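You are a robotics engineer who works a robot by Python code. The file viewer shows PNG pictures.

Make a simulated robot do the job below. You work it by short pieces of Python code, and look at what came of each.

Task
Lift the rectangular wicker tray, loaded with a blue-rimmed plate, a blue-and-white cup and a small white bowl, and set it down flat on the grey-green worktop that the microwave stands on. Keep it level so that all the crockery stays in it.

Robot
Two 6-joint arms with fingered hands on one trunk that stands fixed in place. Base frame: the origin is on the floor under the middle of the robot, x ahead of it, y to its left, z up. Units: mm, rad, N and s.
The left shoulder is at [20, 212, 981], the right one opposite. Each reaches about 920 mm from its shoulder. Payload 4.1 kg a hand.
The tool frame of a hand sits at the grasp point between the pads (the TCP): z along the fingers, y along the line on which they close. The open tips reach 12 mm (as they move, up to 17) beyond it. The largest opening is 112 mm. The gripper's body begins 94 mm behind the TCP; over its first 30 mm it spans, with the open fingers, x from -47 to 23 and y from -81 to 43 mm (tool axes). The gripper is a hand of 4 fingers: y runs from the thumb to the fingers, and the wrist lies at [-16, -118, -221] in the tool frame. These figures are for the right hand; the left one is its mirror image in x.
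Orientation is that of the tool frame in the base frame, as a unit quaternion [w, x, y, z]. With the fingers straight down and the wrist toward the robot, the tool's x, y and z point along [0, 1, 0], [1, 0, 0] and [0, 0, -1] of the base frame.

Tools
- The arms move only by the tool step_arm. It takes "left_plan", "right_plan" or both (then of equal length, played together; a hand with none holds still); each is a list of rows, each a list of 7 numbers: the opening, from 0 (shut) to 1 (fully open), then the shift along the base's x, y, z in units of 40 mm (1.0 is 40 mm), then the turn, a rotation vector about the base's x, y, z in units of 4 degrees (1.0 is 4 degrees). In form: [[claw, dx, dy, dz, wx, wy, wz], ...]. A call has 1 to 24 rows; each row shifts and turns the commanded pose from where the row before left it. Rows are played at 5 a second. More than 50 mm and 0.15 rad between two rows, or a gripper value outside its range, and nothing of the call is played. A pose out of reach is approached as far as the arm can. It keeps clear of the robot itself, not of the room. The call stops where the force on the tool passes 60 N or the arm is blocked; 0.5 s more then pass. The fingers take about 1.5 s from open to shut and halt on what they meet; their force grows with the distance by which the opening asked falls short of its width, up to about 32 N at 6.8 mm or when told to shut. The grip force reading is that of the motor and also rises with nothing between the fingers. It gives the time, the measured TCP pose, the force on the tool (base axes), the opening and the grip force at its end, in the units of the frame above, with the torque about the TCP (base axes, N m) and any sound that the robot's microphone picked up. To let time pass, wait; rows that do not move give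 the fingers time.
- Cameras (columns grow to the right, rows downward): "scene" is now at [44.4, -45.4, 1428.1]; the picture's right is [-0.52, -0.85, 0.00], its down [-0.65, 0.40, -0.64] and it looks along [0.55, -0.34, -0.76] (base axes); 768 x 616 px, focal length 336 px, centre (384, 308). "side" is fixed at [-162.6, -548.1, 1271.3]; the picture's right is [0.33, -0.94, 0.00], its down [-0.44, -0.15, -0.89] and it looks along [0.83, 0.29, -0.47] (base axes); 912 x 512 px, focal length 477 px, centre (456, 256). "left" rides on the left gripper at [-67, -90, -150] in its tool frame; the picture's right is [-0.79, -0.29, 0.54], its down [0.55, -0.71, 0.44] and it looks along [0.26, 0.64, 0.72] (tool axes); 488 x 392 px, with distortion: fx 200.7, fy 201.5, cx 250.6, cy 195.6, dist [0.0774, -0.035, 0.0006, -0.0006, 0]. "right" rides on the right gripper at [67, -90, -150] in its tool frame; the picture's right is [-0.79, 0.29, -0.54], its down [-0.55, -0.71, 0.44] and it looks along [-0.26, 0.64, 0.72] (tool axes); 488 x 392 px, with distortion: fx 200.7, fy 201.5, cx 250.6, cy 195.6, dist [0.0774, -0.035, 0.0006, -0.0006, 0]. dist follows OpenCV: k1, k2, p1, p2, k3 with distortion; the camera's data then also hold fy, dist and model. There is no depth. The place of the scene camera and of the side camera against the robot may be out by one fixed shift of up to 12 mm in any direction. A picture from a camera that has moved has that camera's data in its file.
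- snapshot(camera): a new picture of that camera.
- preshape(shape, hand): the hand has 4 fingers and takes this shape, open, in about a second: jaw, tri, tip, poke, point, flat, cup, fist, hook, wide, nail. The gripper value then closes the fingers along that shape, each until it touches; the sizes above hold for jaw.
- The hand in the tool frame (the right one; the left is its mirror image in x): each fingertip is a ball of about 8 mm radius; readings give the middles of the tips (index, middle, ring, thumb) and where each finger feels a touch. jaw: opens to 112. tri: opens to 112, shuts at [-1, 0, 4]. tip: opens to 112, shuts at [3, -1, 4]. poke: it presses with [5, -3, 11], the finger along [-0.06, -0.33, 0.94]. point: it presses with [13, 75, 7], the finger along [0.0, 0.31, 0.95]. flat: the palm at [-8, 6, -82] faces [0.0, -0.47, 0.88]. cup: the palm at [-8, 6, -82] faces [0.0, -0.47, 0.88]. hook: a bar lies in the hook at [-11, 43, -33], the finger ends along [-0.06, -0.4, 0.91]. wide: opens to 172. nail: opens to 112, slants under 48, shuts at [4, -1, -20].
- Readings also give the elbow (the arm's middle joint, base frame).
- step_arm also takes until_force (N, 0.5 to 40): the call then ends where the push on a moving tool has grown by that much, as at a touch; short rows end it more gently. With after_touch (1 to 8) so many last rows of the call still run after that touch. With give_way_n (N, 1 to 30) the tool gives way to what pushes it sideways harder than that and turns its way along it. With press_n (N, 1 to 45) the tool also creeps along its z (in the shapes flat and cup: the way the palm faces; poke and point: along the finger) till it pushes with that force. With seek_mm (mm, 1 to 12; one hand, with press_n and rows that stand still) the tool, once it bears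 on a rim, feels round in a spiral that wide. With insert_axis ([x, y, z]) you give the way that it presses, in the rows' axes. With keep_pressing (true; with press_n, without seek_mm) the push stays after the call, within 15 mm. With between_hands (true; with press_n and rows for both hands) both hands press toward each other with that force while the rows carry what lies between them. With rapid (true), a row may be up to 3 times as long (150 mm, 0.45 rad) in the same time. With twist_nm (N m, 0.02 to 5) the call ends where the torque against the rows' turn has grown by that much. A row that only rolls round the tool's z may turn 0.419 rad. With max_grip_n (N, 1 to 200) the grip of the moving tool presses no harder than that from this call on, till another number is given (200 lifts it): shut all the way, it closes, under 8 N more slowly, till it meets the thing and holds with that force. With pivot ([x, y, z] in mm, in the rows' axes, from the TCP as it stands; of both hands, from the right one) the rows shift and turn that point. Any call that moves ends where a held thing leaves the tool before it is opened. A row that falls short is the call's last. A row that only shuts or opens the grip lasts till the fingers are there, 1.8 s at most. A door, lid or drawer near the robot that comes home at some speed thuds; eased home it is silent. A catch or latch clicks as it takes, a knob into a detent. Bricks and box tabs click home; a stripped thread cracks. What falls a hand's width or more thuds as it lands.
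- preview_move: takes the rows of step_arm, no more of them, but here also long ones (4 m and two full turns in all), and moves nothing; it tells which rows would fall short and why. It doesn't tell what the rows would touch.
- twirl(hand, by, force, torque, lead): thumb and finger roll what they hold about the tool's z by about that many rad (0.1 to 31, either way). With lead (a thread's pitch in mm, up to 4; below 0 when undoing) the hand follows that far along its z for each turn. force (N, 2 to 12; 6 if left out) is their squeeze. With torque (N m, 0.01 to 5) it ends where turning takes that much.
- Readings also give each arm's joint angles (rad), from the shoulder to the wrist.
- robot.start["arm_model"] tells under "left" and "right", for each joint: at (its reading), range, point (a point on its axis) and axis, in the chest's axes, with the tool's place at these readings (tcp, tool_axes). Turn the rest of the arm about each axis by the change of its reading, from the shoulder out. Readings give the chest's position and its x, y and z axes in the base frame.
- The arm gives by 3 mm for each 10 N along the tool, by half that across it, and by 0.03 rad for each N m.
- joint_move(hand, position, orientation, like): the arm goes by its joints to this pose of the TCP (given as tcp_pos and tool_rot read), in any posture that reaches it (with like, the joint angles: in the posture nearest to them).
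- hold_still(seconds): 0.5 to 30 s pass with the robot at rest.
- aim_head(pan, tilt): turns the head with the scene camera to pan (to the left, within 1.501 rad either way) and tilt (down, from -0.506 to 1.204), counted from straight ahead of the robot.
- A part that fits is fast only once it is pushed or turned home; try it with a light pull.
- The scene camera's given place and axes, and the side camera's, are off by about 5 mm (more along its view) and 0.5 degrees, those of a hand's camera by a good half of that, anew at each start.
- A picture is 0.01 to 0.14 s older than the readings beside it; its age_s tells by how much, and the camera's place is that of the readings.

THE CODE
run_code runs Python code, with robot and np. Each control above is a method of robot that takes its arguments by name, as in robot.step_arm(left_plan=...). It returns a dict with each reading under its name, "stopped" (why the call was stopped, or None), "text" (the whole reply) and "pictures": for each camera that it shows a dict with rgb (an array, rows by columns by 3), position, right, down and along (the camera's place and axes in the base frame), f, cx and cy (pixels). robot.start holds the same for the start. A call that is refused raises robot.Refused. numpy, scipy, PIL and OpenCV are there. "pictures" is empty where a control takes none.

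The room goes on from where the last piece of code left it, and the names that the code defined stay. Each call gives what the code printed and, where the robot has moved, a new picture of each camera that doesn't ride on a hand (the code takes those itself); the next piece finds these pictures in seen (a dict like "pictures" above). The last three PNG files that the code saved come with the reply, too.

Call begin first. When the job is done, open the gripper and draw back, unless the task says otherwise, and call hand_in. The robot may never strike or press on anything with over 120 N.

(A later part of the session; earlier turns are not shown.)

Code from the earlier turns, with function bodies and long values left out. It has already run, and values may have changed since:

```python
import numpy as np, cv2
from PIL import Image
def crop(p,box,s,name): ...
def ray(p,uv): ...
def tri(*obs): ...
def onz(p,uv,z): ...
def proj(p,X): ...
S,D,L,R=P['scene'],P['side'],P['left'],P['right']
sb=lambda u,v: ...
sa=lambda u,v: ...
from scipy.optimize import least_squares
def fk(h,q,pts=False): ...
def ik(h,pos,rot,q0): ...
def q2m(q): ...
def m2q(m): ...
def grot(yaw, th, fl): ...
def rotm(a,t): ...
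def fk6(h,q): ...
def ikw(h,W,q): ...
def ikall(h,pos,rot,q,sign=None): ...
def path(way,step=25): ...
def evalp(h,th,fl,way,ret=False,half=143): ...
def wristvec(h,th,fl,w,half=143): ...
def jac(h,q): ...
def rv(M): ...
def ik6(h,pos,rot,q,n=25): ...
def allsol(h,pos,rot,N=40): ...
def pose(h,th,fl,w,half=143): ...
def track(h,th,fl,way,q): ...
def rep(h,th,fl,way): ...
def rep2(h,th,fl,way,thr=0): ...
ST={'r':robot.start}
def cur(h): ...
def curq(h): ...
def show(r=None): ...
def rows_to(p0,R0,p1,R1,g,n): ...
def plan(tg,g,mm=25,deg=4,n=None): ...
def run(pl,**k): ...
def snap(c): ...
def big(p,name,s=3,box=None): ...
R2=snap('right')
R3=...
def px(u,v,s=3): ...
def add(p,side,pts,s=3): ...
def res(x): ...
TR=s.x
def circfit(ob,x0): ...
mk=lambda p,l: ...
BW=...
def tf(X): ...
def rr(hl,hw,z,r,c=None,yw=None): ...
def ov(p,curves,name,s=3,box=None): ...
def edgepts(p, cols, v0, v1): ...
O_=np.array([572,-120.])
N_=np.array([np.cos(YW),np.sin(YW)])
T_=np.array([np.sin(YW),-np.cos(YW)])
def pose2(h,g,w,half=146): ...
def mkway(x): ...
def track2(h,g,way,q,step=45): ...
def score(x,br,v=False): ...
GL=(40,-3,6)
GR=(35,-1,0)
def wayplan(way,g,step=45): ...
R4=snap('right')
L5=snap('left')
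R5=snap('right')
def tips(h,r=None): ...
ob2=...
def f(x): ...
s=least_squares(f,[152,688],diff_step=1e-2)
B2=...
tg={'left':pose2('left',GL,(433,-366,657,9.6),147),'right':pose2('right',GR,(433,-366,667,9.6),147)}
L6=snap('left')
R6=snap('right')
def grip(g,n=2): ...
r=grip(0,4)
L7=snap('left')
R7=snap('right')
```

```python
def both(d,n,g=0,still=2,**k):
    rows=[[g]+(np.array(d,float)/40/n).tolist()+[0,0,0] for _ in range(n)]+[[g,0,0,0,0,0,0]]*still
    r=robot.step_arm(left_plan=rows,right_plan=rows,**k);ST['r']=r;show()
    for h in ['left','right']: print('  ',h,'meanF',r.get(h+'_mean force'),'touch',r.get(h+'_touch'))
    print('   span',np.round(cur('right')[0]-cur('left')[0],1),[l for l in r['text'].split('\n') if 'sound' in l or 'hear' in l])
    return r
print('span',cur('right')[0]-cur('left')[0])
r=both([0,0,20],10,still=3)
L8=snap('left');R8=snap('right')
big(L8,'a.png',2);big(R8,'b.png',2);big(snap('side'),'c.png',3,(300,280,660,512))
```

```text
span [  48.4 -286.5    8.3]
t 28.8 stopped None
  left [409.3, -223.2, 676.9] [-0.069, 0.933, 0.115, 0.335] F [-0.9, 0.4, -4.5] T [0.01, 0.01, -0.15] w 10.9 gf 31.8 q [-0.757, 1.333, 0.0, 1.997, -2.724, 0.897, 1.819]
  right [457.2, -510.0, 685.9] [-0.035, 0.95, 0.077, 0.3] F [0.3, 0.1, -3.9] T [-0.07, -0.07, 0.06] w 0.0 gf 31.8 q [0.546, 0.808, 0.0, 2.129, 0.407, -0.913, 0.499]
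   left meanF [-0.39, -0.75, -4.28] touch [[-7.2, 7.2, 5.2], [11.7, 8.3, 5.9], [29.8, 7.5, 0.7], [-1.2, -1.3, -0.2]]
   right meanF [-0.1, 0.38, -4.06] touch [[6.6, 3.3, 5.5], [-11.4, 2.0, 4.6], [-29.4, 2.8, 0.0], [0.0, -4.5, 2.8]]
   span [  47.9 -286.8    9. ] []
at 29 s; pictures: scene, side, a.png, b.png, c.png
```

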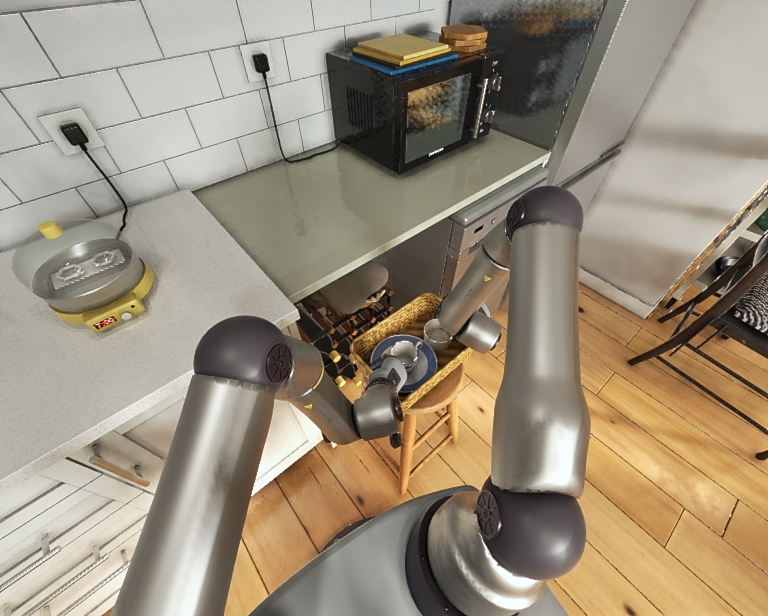

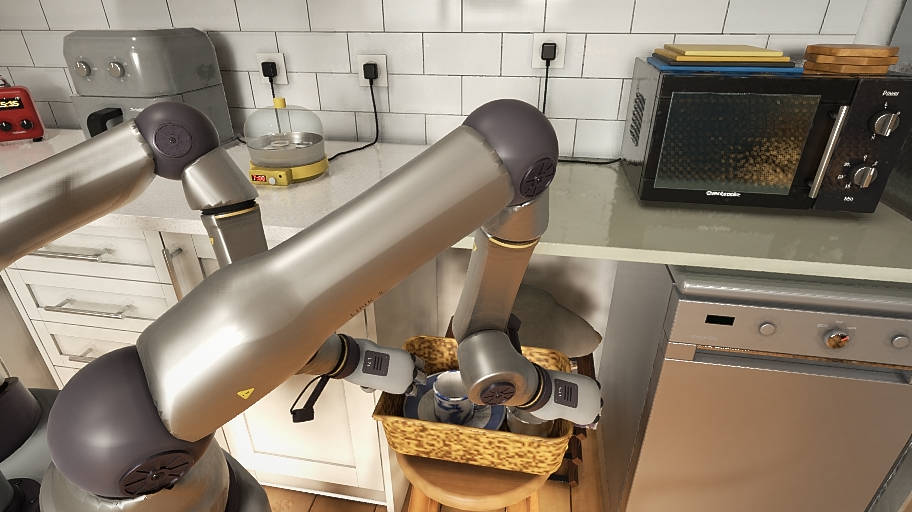

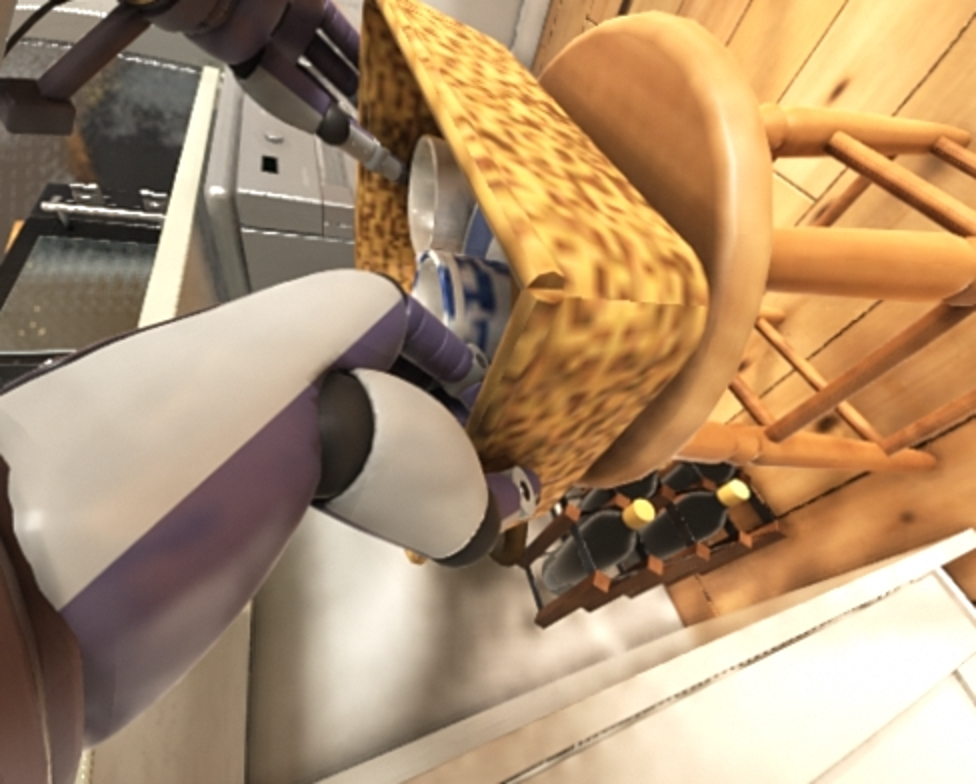

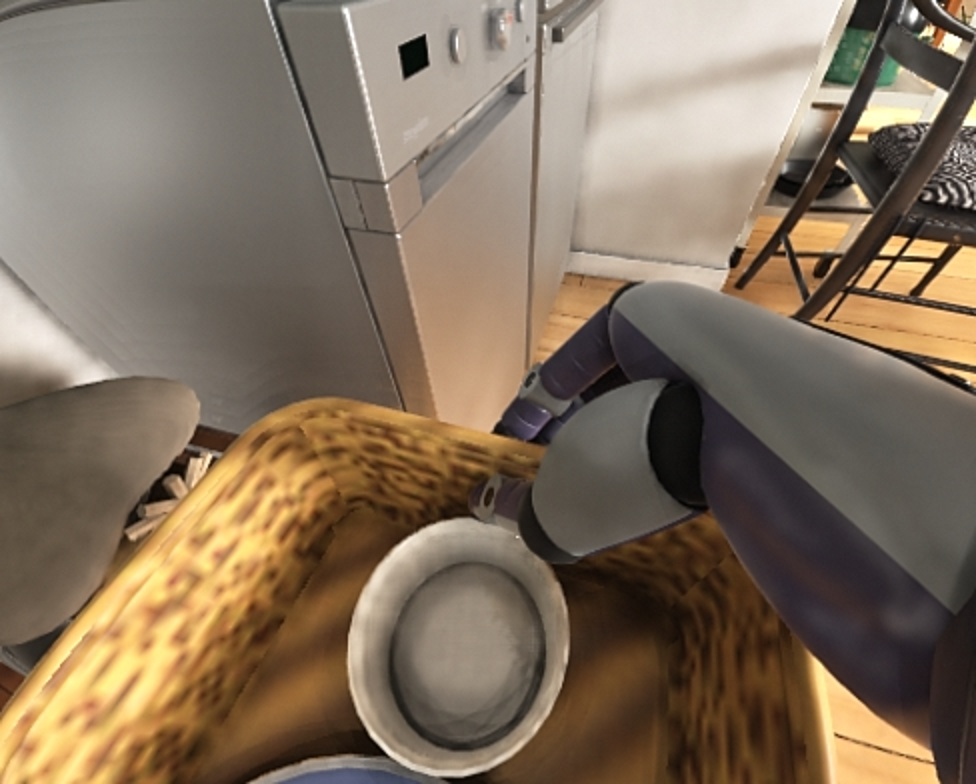

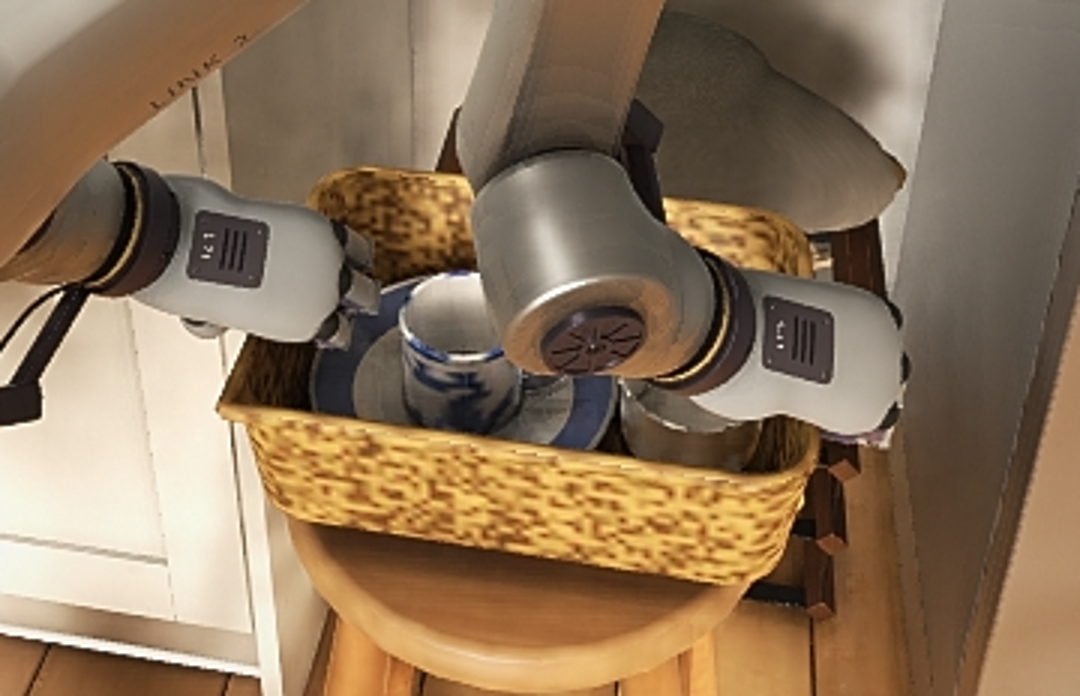

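```python
def smooth(d,n=22,g=0,**k):
    w=np.minimum(np.minimum(np.arange(1,n+1),np.arange(n,0,-1)),4).astype(float);w/=w.sum()
    rows=[[g]+(np.array(d,float)/40*a).tolist()+[0,0,0] for a in w]+[[g,0,0,0,0,0,0]]*2
    pv=robot.preview_move(left_plan=rows,right_plan=rows)['text']
    if 'every row' not in pv: print(pv);return None
    r=robot.step_arm(left_plan=rows,right_plan=rows,**k);ST['r']=r;show()
    for h in ['left','right']: print('  ',h,'meanF',r.get(h+'_mean force'),'touch',r.get(h+'_touch'))
    print('   span',np.round(cur('right')[0]-cur('left')[0],1),[l for l in r['text'].split('\n') if 'sound' in l or 'hear' in l])
    return r
def hands(name='a.png'):
    a,b=snap('left'),snap('right')
    Image.fromarray(np.hstack([a['rgb'],b['rgb']])).resize((1952,784),Image.BICUBIC).save(name);return a,b
r=smooth([0,0,160]);hands()
```

```text
t 33.7 stopped None
  left [408.6, -224.7, 837.1] [-0.067, 0.933, 0.115, 0.334] F [0.3, -2.0, -4.3] T [-0.03, 0.0, -0.17] w 9.6 gf 32.0 q [-0.873, 0.949, 0.0, 2.101, -2.464, 0.656, 1.62]
  right [458.1, -509.6, 845.8] [-0.035, 0.95, 0.077, 0.3] F [0.1, 0.9, -4.6] T [-0.09, -0.03, 0.11] w 0.0 gf 32.0 q [0.454, 0.363, 0.0, 2.11, 0.838, -0.55, 0.047]
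   left meanF [-0.13, -1.17, -3.92] touch [[-6.7, 7.4, 5.0], [11.0, 7.1, 5.0], [28.3, 7.5, 1.7], [-1.1, -0.5, 0.7]]
   right meanF [-0.09, 1.38, -4.53] touch [[8.0, 3.0, 5.2], [-11.1, 1.4, 4.0], [-29.3, 2.1, 0.4], [0.0, -5.2, 3.1]]
   span [  49.5 -284.9    8.7] []
at 34 s; pictures: scene, side, a.png
```

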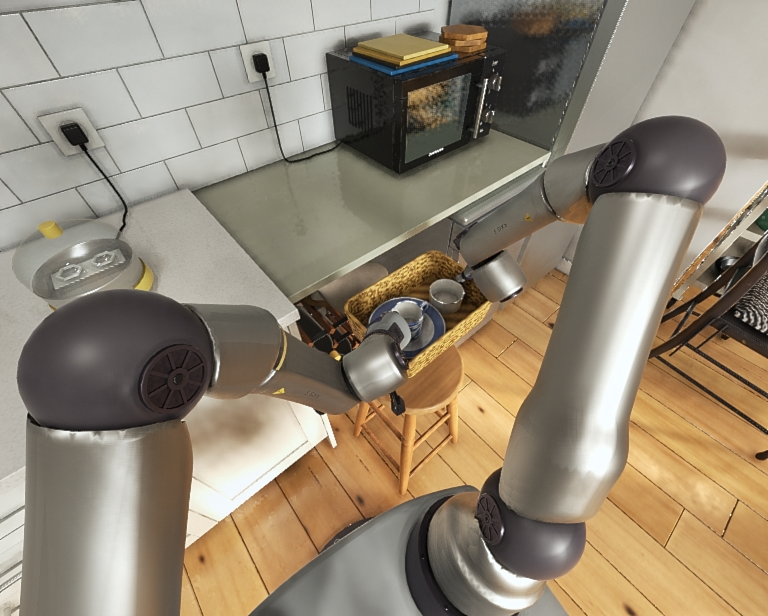

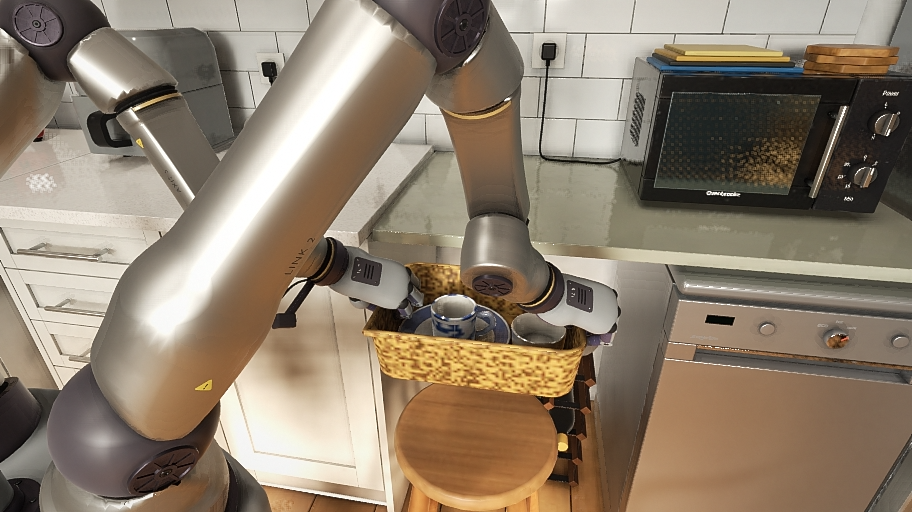

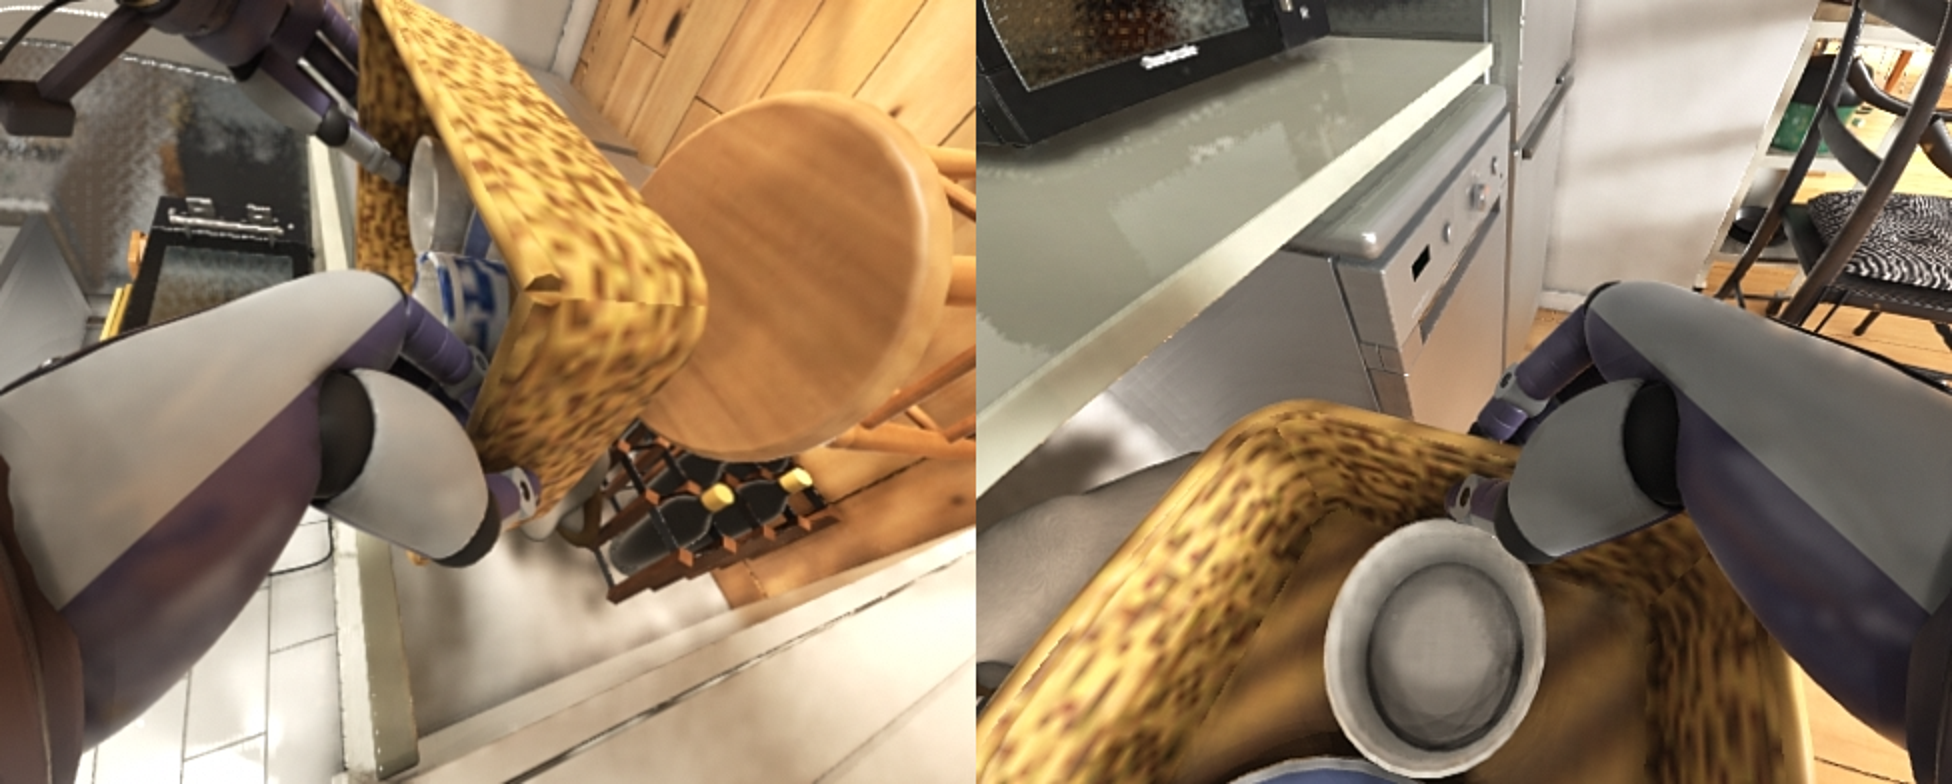

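```python
r=smooth([0,0,84],20)
if r and not r['stopped']: r=smooth([0,0,84],20)
La,Ra=hands()
```

```text
t 38.2 stopped None
  left [408.4, -223.3, 920.2] [-0.067, 0.933, 0.115, 0.334] F [0.1, -1.2, -4.6] T [-0.06, -0.01, -0.11] w 9.5 gf 32.2 q [-0.944, 0.78, 0.0, 2.082, -2.178, 0.536, 1.36]
  right [458.3, -509.6, 928.4] [-0.034, 0.95, 0.077, 0.299] F [0.6, 2.3, -4.1] T [-0.06, 0.0, 0.06] w 0.0 gf 31.9 q [0.471, 0.168, 0.0, 1.979, 1.407, -0.389, -0.599]
   left meanF [-0.07, -1.67, -3.67] touch [[-6.4, 7.8, 4.9], [10.4, 6.2, 5.4], [29.1, 7.1, 2.4], [-0.8, -0.9, 0.0]]
   right meanF [0.17, 1.72, -4.11] touch [[6.2, 2.5, 5.1], [-11.0, 2.4, 4.4], [-29.4, 1.0, 0.6], [-1.1, -4.9, 3.6]]
   span [  49.9 -286.3    8.2] []
t 42.9 stopped None
  left [408.3, -224.1, 1002.8] [-0.069, 0.933, 0.114, 0.335] F [-0.2, -1.7, -3.5] T [-0.01, -0.01, -0.21] w 9.8 gf 32.2 q [-1.033, 0.66, 0.0, 1.99, -1.716, 0.489, 0.927]
  right [457.5, -512.3, 1012.0] [-0.034, 0.95, 0.077, 0.299] F [0.3, 0.8, -5.0] T [-0.07, -0.03, 0.06] w 0.0 gf 32.1 q [0.515, 0.023, 0.0, 1.868, 2.035, -0.389, -1.293]
   left meanF [0.17, -1.73, -4.47] touch [[-7.0, 6.8, 4.9], [11.0, 7.6, 4.2], [29.4, 6.7, 2.0], [-0.8, -2.0, 0.4]]
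   right meanF [-0.06, 1.56, -4.63] touch [[8.1, 3.3, 4.2], [-10.8, 2.2, 2.9], [-29.2, 0.8, 0.4], [-0.9, -5.1, 4.5]]
   span [  49.2 -288.2    9.2] []
at 43 s; pictures: scene, side, a.png
```

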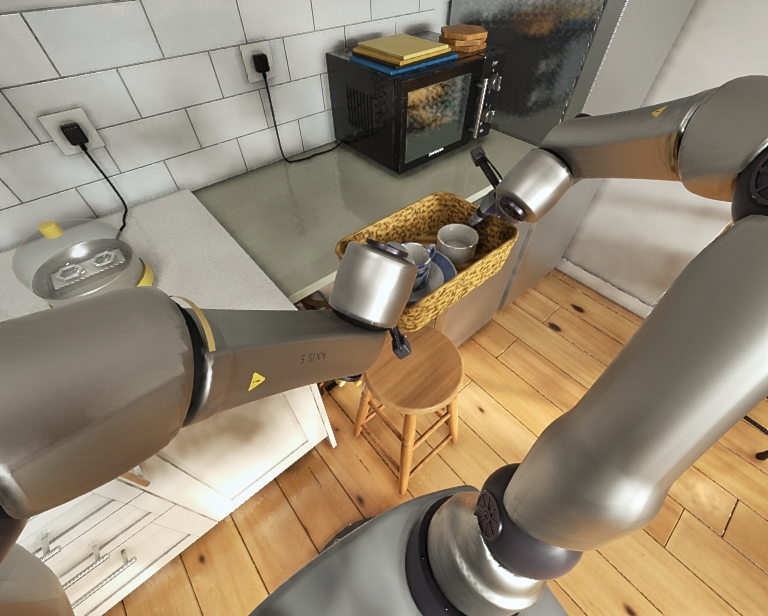

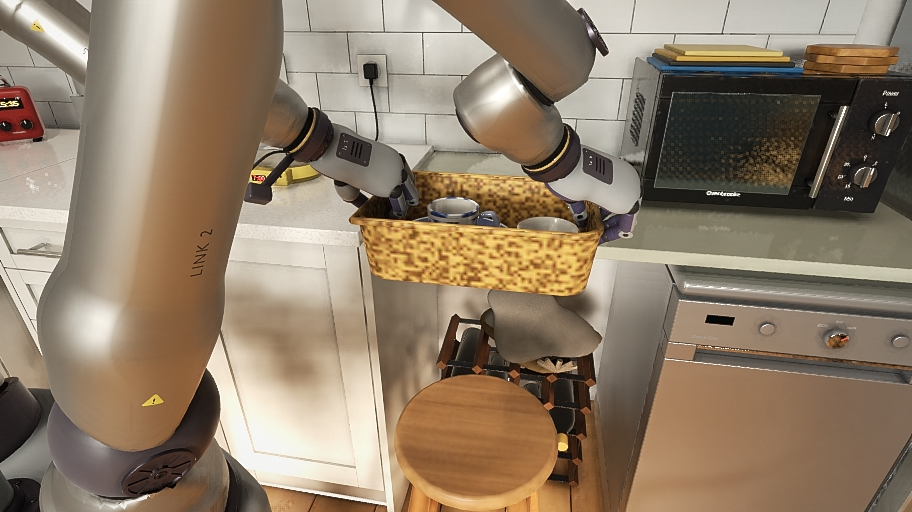

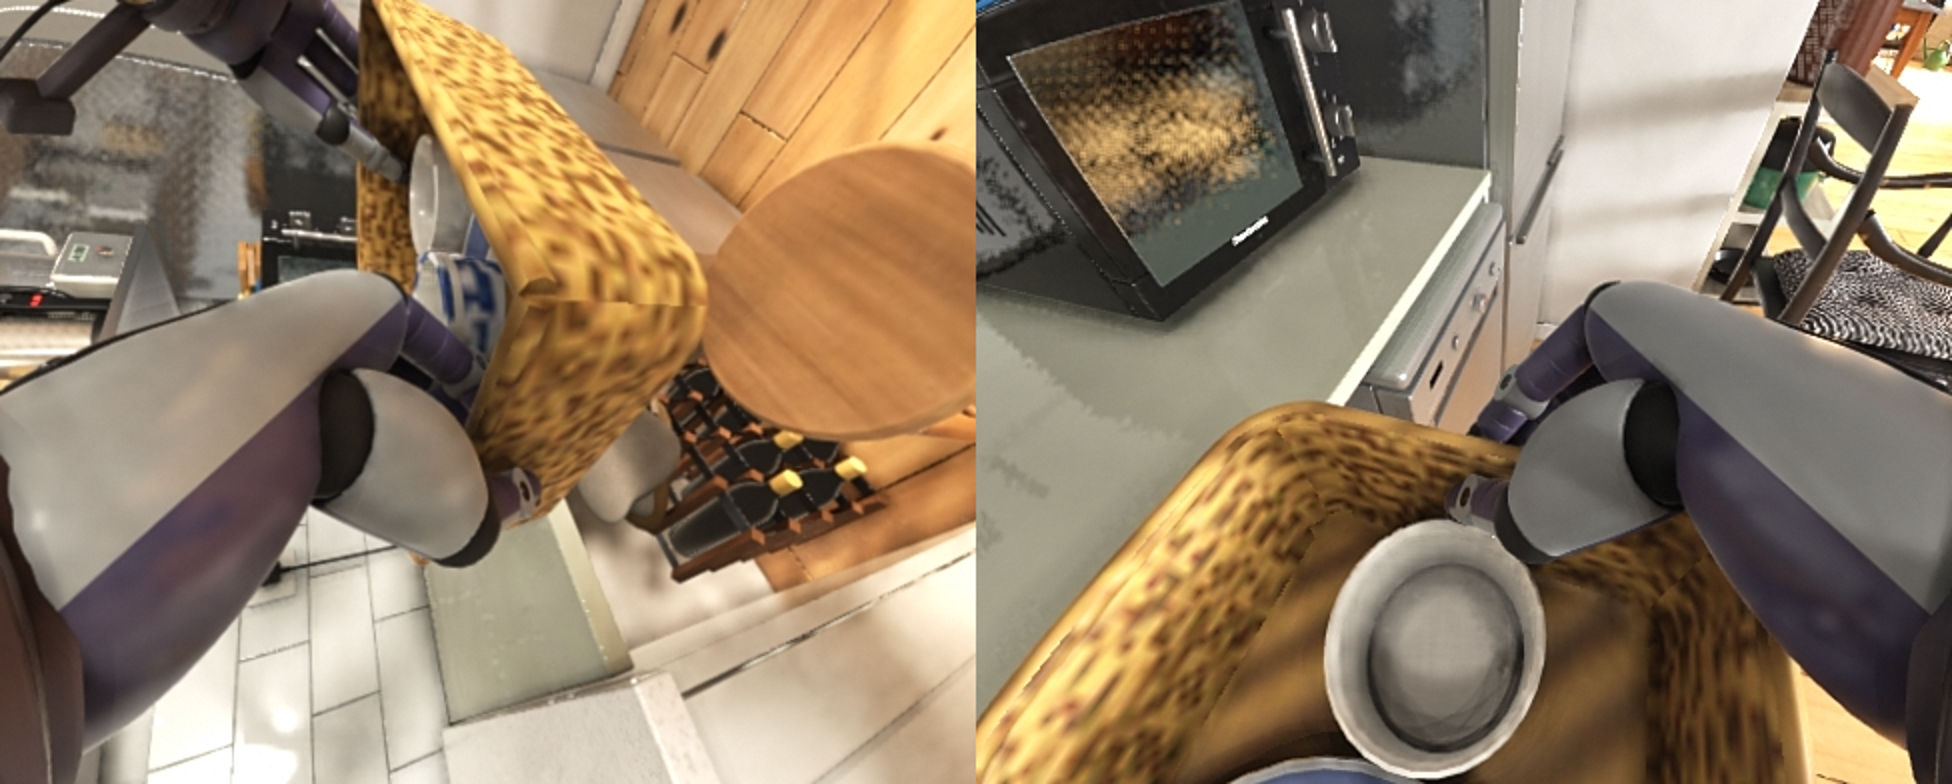

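```python
def onplane(p,uv,X0,nrm):
    o,d=ray(p,uv);return o+d*((np.array(X0)-o)@nrm)/(d@nrm)
n3=np.r_[N_,0];X0=np.r_[TR[:2]-95*N_,0]
zb0=onplane(D,(470,469),X0,n3);zb1=onplane(seen['side'],(470,286),X0,n3);print(zb0,zb1)
cT=TR[:2]+4*T_;cF=O_+133*N_+200*T_;dd=cF-cT;print(dd)
if zb1[2]>925:
    r=smooth([dd[0]/2,dd[1]/2-15,0],22,until_force=None) if False else smooth([dd[0]/2,dd[1]/2-15,0],22)
    hands()
```

```text
[ 341.73 -394.37  602.27] [ 340.94 -389.65  950.31]
[302.2   74.78]
t 48.2 stopped None
  left [561.6, -201.3, 1003.4] [-0.069, 0.933, 0.113, 0.335] F [-0.5, -1.3, -5.1] T [-0.03, -0.02, -0.19] w 9.6 gf 31.5 q [-0.806, 0.812, 0.0, 1.627, -1.429, 0.356, 0.408]
  right [609.9, -487.5, 1012.7] [-0.034, 0.95, 0.077, 0.299] F [1.0, 1.0, -4.6] T [-0.04, -0.03, 0.1] w 0.0 gf 32.3 q [0.307, 0.38, 0.0, 1.398, 2.096, -0.62, -1.3]
   left meanF [-0.38, -1.12, -4.24] touch [[-7.3, 6.1, 5.6], [10.4, 6.8, 5.3], [29.5, 5.6, 2.6], [-1.3, -2.1, -0.1]]
   right meanF [0.06, 1.52, -4.11] touch [[7.5, 2.6, 5.0], [-10.6, 1.5, 3.8], [-28.7, 1.1, -0.2], [-0.6, -4.8, 3.7]]
   span [  48.3 -286.2    9.3] []
at 48 s; pictures: scene, side, a.png
```

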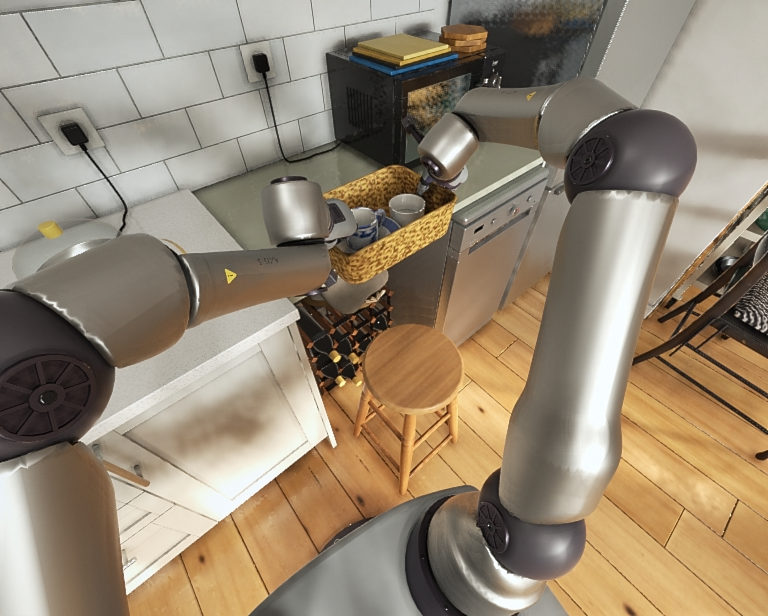

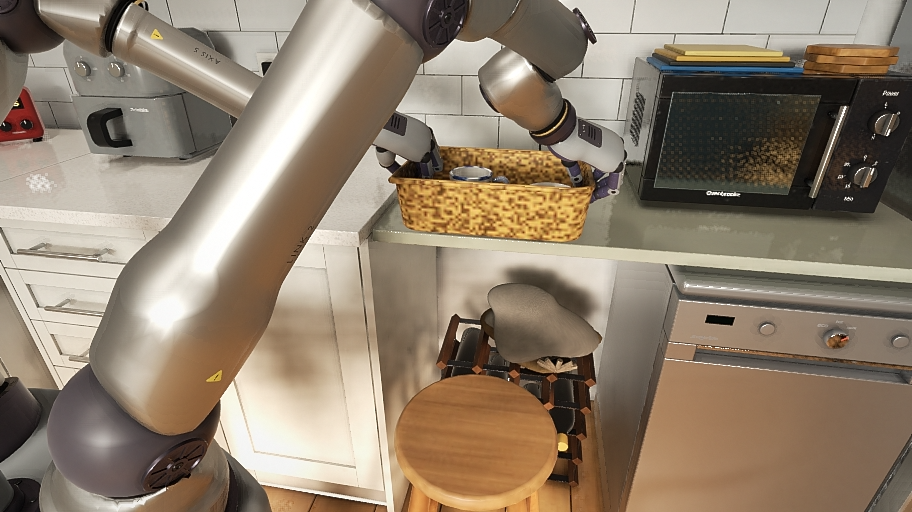

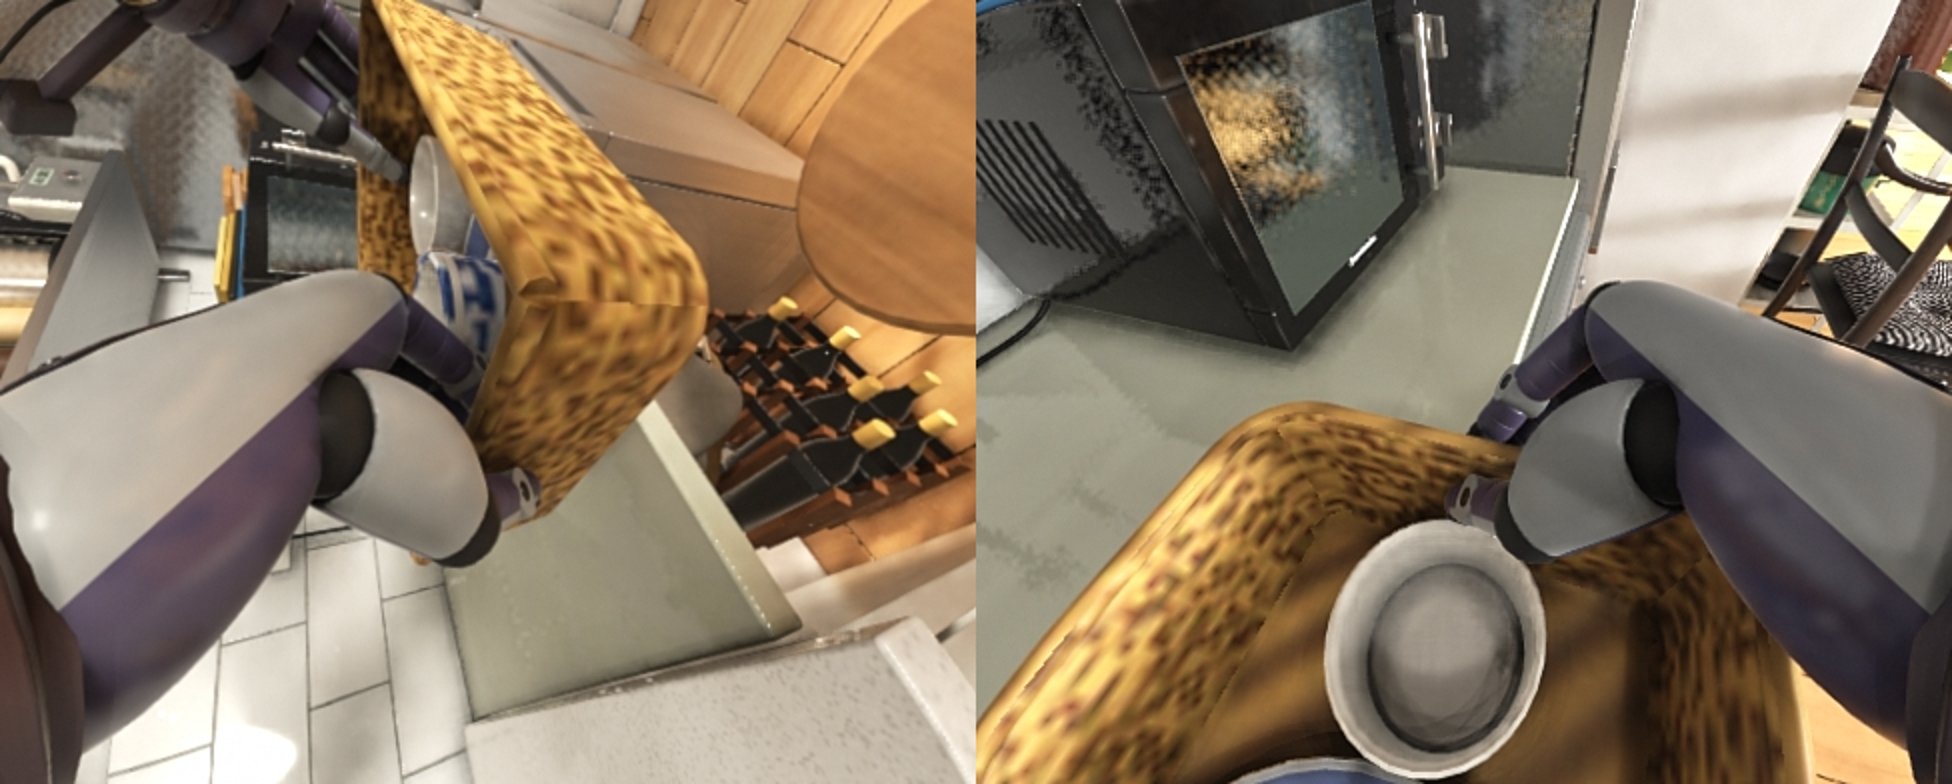

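```python
r=smooth([dd[0]/2-2,dd[1]/2+15,-5],22)
Lb,Rb=hands()
c=(cur('left')[0]+cur('right')[0])[:2]/2;print('centre depth,side',(c-O_)@N_,(c-O_)@T_)
```

```text
t 53.1 stopped None
  left [710.0, -148.1, 997.4] [-0.069, 0.933, 0.114, 0.335] F [-0.5, -2.1, -5.1] T [0.01, 0.03, -0.23] w 9.6 gf 31.9 q [-0.653, 1.094, 0.0, 0.871, -0.51, 0.545, -0.695]
  right [758.7, -435.5, 1005.3] [-0.035, 0.95, 0.077, 0.299] F [0.1, 2.0, -4.3] T [-0.06, -0.01, 0.04] w 0.0 gf 32.0 q [0.166, 0.84, 0.0, 0.649, 2.271, -0.904, -1.525]
   left meanF [-0.17, -1.19, -4.22] touch [[-6.3, 6.9, 5.1], [11.0, 7.3, 5.7], [29.2, 6.1, 2.0], [-1.3, -2.3, -0.1]]
   right meanF [0.09, 1.58, -4.61] touch [[7.5, 2.6, 5.7], [-11.4, 2.3, 4.4], [-29.3, 2.0, 0.2], [-0.9, -5.2, 3.9]]
   span [  48.7 -287.4    7.9] []
centre depth,side 131.7682887227051 196.23934515557738
at 53 s; pictures: scene, side, a.png
```

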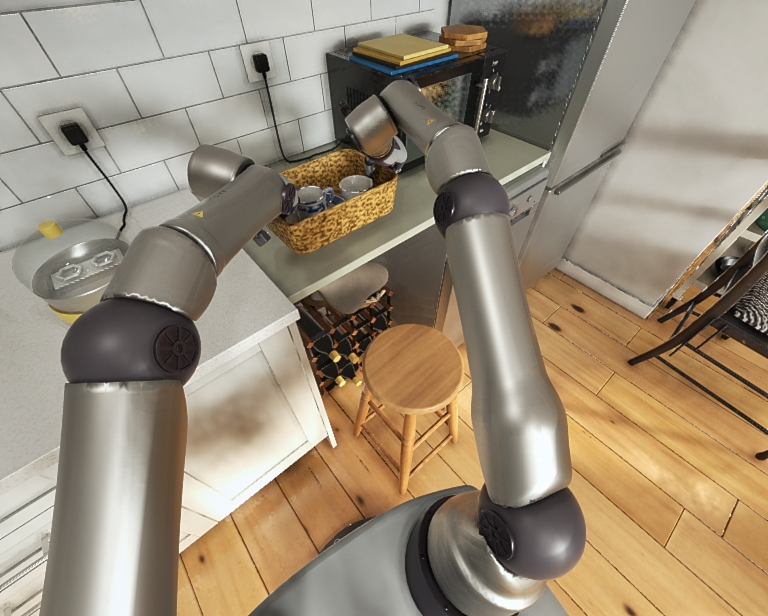

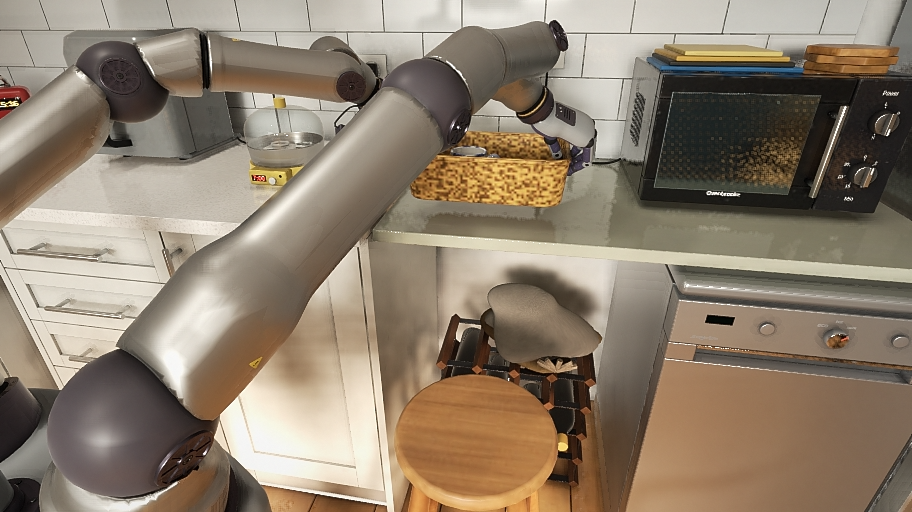

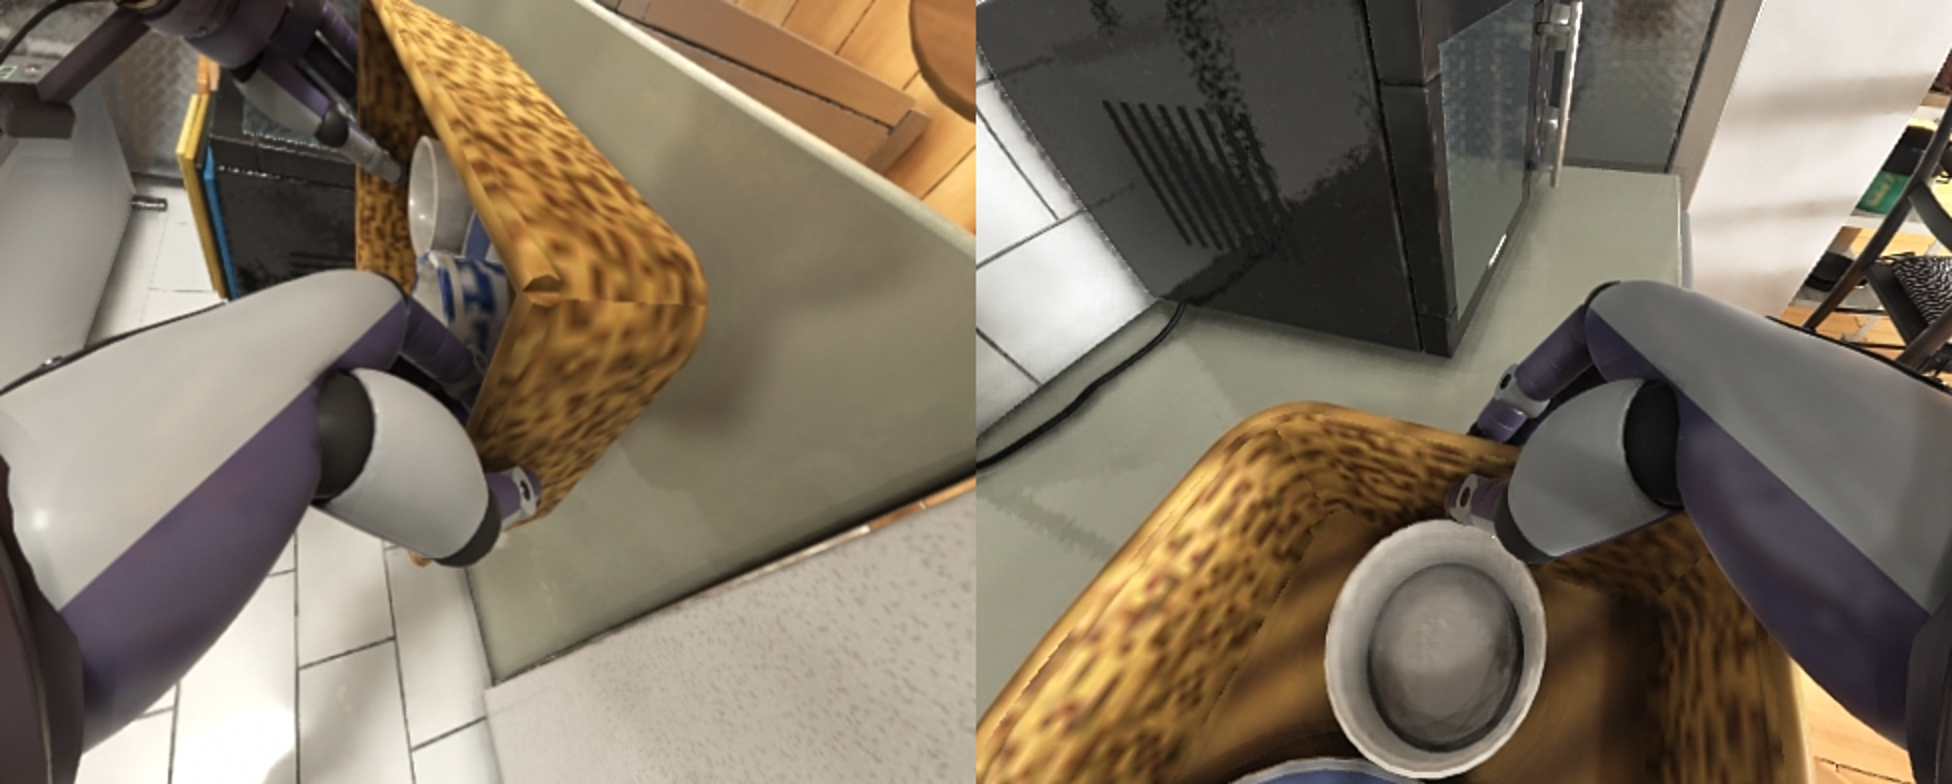

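```python
r=smooth([5,0,-25],10)
r=both([0,0,-33],22,still=0,until_force=3)
r=robot.hold_still(seconds=0.6);ST['r']=r;show();print(r.get('left_mean force'),r.get('right_mean force'))
hands()
```

```text
t 56.0 stopped None
  left [714.2, -147.6, 971.8] [-0.068, 0.933, 0.113, 0.336] F [0.7, -1.1, -5.0] T [0.0, -0.01, -0.25] w 9.6 gf 31.6 q [-0.634, 1.112, 0.0, 0.925, -0.555, 0.475, -0.651]
  right [762.8, -435.7, 981.2] [-0.034, 0.95, 0.077, 0.299] F [0.3, 2.1, -4.7] T [-0.04, 0.0, 0.02] w 0.0 gf 32.2 q [0.176, 0.862, 0.0, 0.681, 2.239, -0.862, -1.477]
   left meanF [-0.61, -2.05, -4.37] touch [[-7.0, 7.5, 4.9], [10.9, 6.3, 5.1], [28.1, 5.5, 2.2], [-1.6, -1.9, 0.5]]
   right meanF [0.46, 2.0, -4.32] touch [[6.7, 3.0, 4.7], [-10.9, 2.2, 3.7], [-28.9, 1.1, -0.3], [-1.4, -5.4, 3.7]]
   span [  48.6 -288.1    9.4] []
t 60.5 stopped stopped in row 20 (left hand): the force on the tool changed by as much as was asked; the commanded pose now lies on the row's line, as far along as the tool got
  left [713.4, -148.7, 946.6] [-0.067, 0.932, 0.114, 0.336] F [0.1, 0.1, -1.6] T [-0.02, -0.02, -0.18] w 8.8 gf 31.9 q [-0.616, 1.115, 0.0, 1.023, -0.665, 0.384, -0.538]
  right [763.5, -434.5, 955.9] [-0.035, 0.95, 0.078, 0.3] F [0.3, 1.0, -2.9] T [0.02, -0.05, 0.02] w 0.0 gf 31.8 q [0.188, 0.876, 0.0, 0.735, 2.197, -0.81, -1.414]
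   left meanF None touch [[-7.1, 8.9, 4.3], [11.5, 6.7, 4.7], [28.6, 5.1, 1.6], [-1.3, -1.6, -0.6]]
   right meanF None touch [[7.3, 3.3, 5.8], [-11.2, 2.6, 3.9], [-28.7, 1.8, 0.3], [-1.0, -5.0, 4.0]]
   span [  50.1 -285.8    9.3] []
t 61.1 stopped None
  left [713.4, -148.7, 946.6] [-0.069, 0.933, 0.114, 0.335] F [-1.2, 0.0, -2.1] T [-0.02, -0.02, -0.2] w 8.9 gf 31.9 q [-0.616, 1.115, 0.0, 1.023, -0.667, 0.384, -0.538]
  right [762.6, -434.3, 954.6] [-0.035, 0.95, 0.078, 0.3] F [1.6, 0.4, -2.2] T [0.0, -0.02, -0.01] w 0.0 gf 31.8 q [0.188, 0.871, 0.0, 0.744, 2.194, -0.806, -1.408]
[-0.34, -0.4, -2.28] [0.23, 0.89, -3.06]
at 61 s; pictures: scene, side, a.png
```

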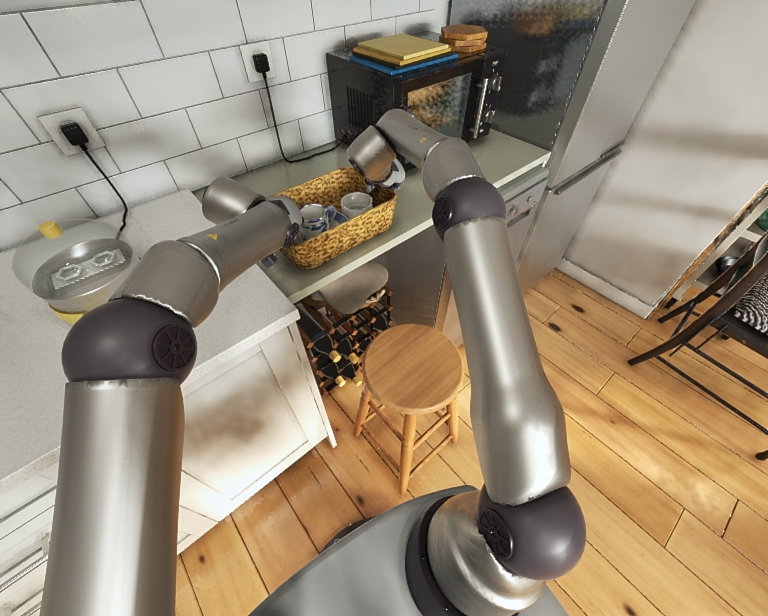

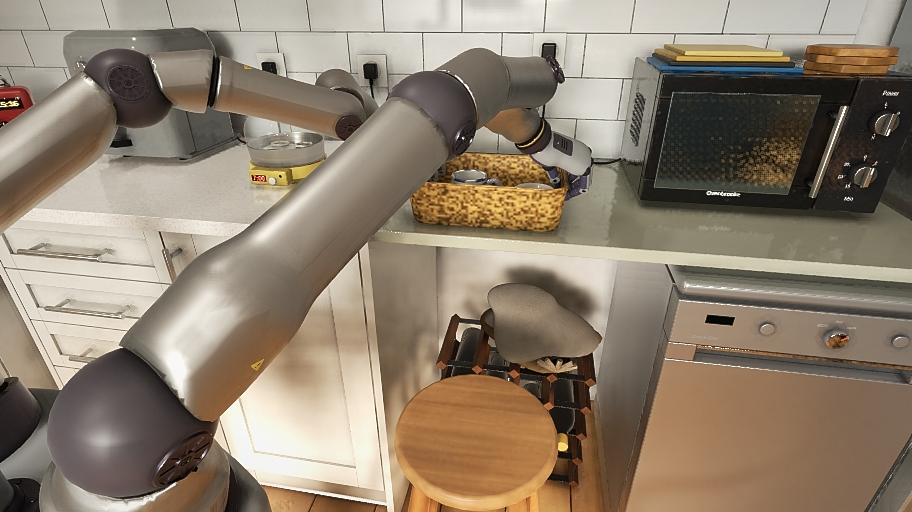

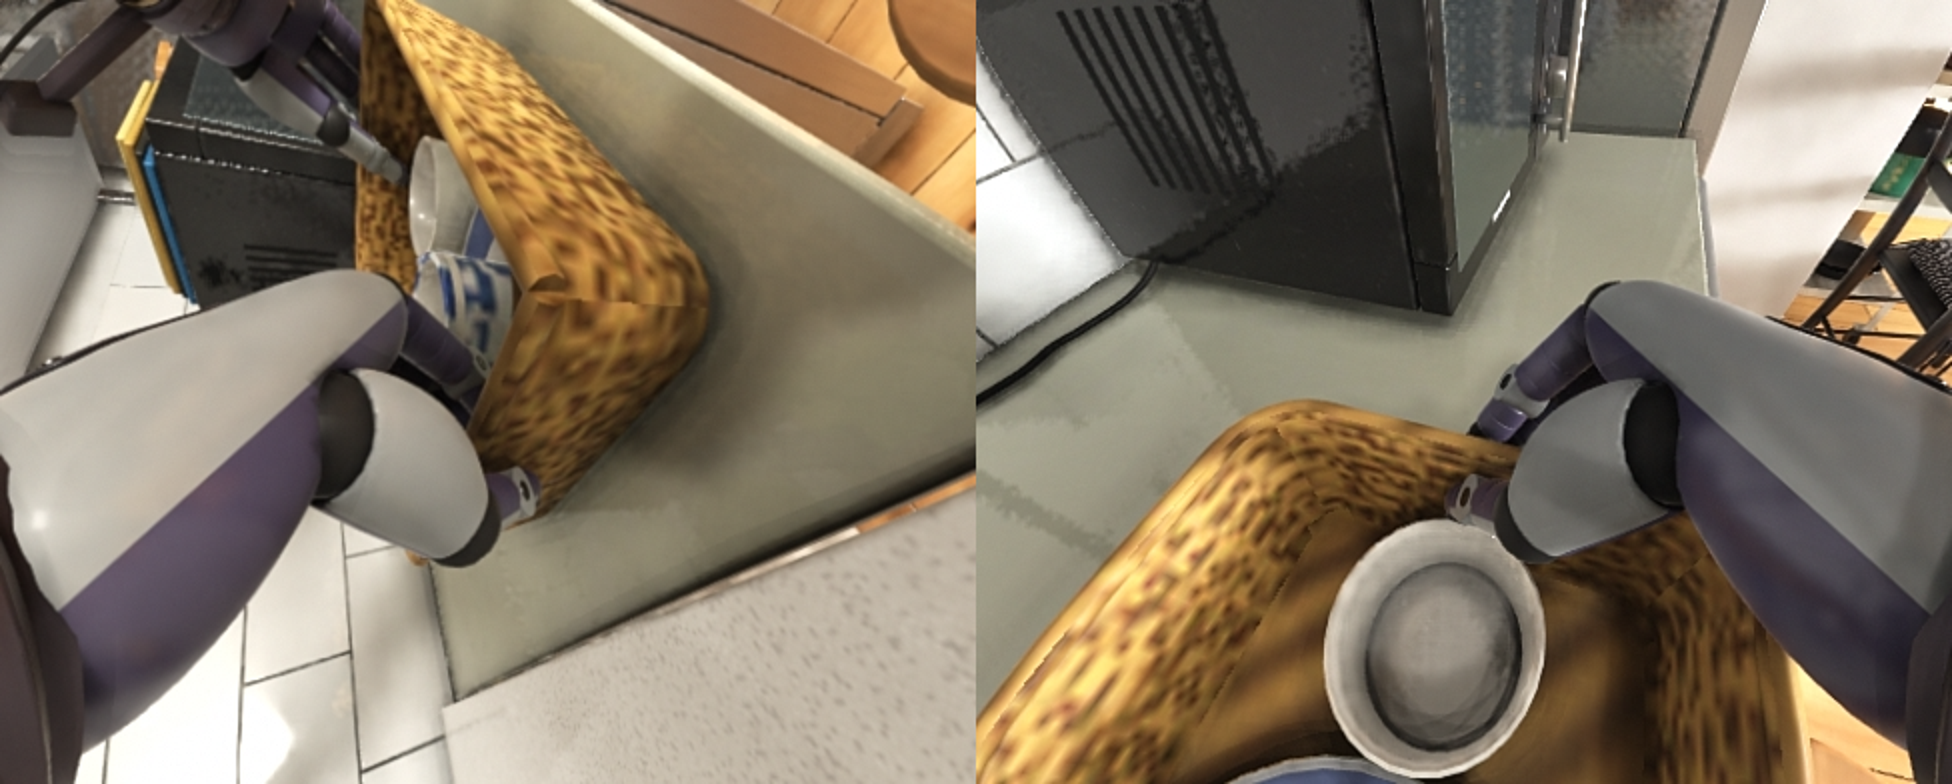

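```python
for i in range(3):
    r=both([0,0,-1.2],1,still=4)
    if r['left_mean force'][2]+r['right_mean force'][2]>-0.8: break
```

```text
t 62.2 stopped None
  left [713.3, -148.7, 946.5] [-0.067, 0.933, 0.115, 0.336] F [0.7, -0.6, -1.2] T [-0.04, 0.0, -0.22] w 8.9 gf 32.3 q [-0.616, 1.114, 0.0, 1.026, -0.672, 0.379, -0.532]
  right [762.9, -434.3, 954.5] [-0.035, 0.95, 0.078, 0.3] F [0.4, 0.0, -0.9] T [0.02, -0.02, 0.02] w 0.0 gf 31.8 q [0.188, 0.874, 0.0, 0.74, 2.196, -0.808, -1.41]
   left meanF [0.36, -1.11, -0.91] touch [[-7.7, 8.3, 4.4], [10.8, 7.7, 4.6], [28.6, 7.0, 1.3], [-1.0, -0.4, -0.1]]
   right meanF [-1.06, 0.44, -1.09] touch [[7.0, 2.9, 4.4], [-10.6, 2.0, 3.5], [-29.1, 2.5, 0.5], [-0.6, -4.7, 3.9]]
   span [  49.6 -285.6    8. ] []
t 63.3 stopped None
  left [713.2, -148.7, 946.3] [-0.067, 0.932, 0.116, 0.336] F [1.7, 0.4, 2.2] T [-0.08, -0.05, -0.21] w 8.9 gf 31.7 q [-0.616, 1.114, 0.0, 1.031, -0.681, 0.375, -0.522]
  right [762.9, -434.2, 954.3] [-0.035, 0.95, 0.078, 0.3] F [-0.3, 0.0, 2.3] T [0.0, -0.01, 0.06] w 0.0 gf 31.9 q [0.188, 0.874, 0.0, 0.74, 2.196, -0.808, -1.41]
   left meanF [0.99, -0.03, 1.65] touch [[-7.2, 8.3, 5.7], [10.6, 6.9, 5.6], [29.0, 6.9, 2.3], [-1.1, -1.0, 0.9]]
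   right meanF [0.1, 0.31, 0.92] touch [[7.0, 3.0, 5.1], [-11.3, 1.8, 4.0], [-29.4, 2.1, -0.4], [-0.3, -4.9, 4.1]]
   span [  49.7 -285.5    8. ] []
at 63 s; pictures: scene, side
```

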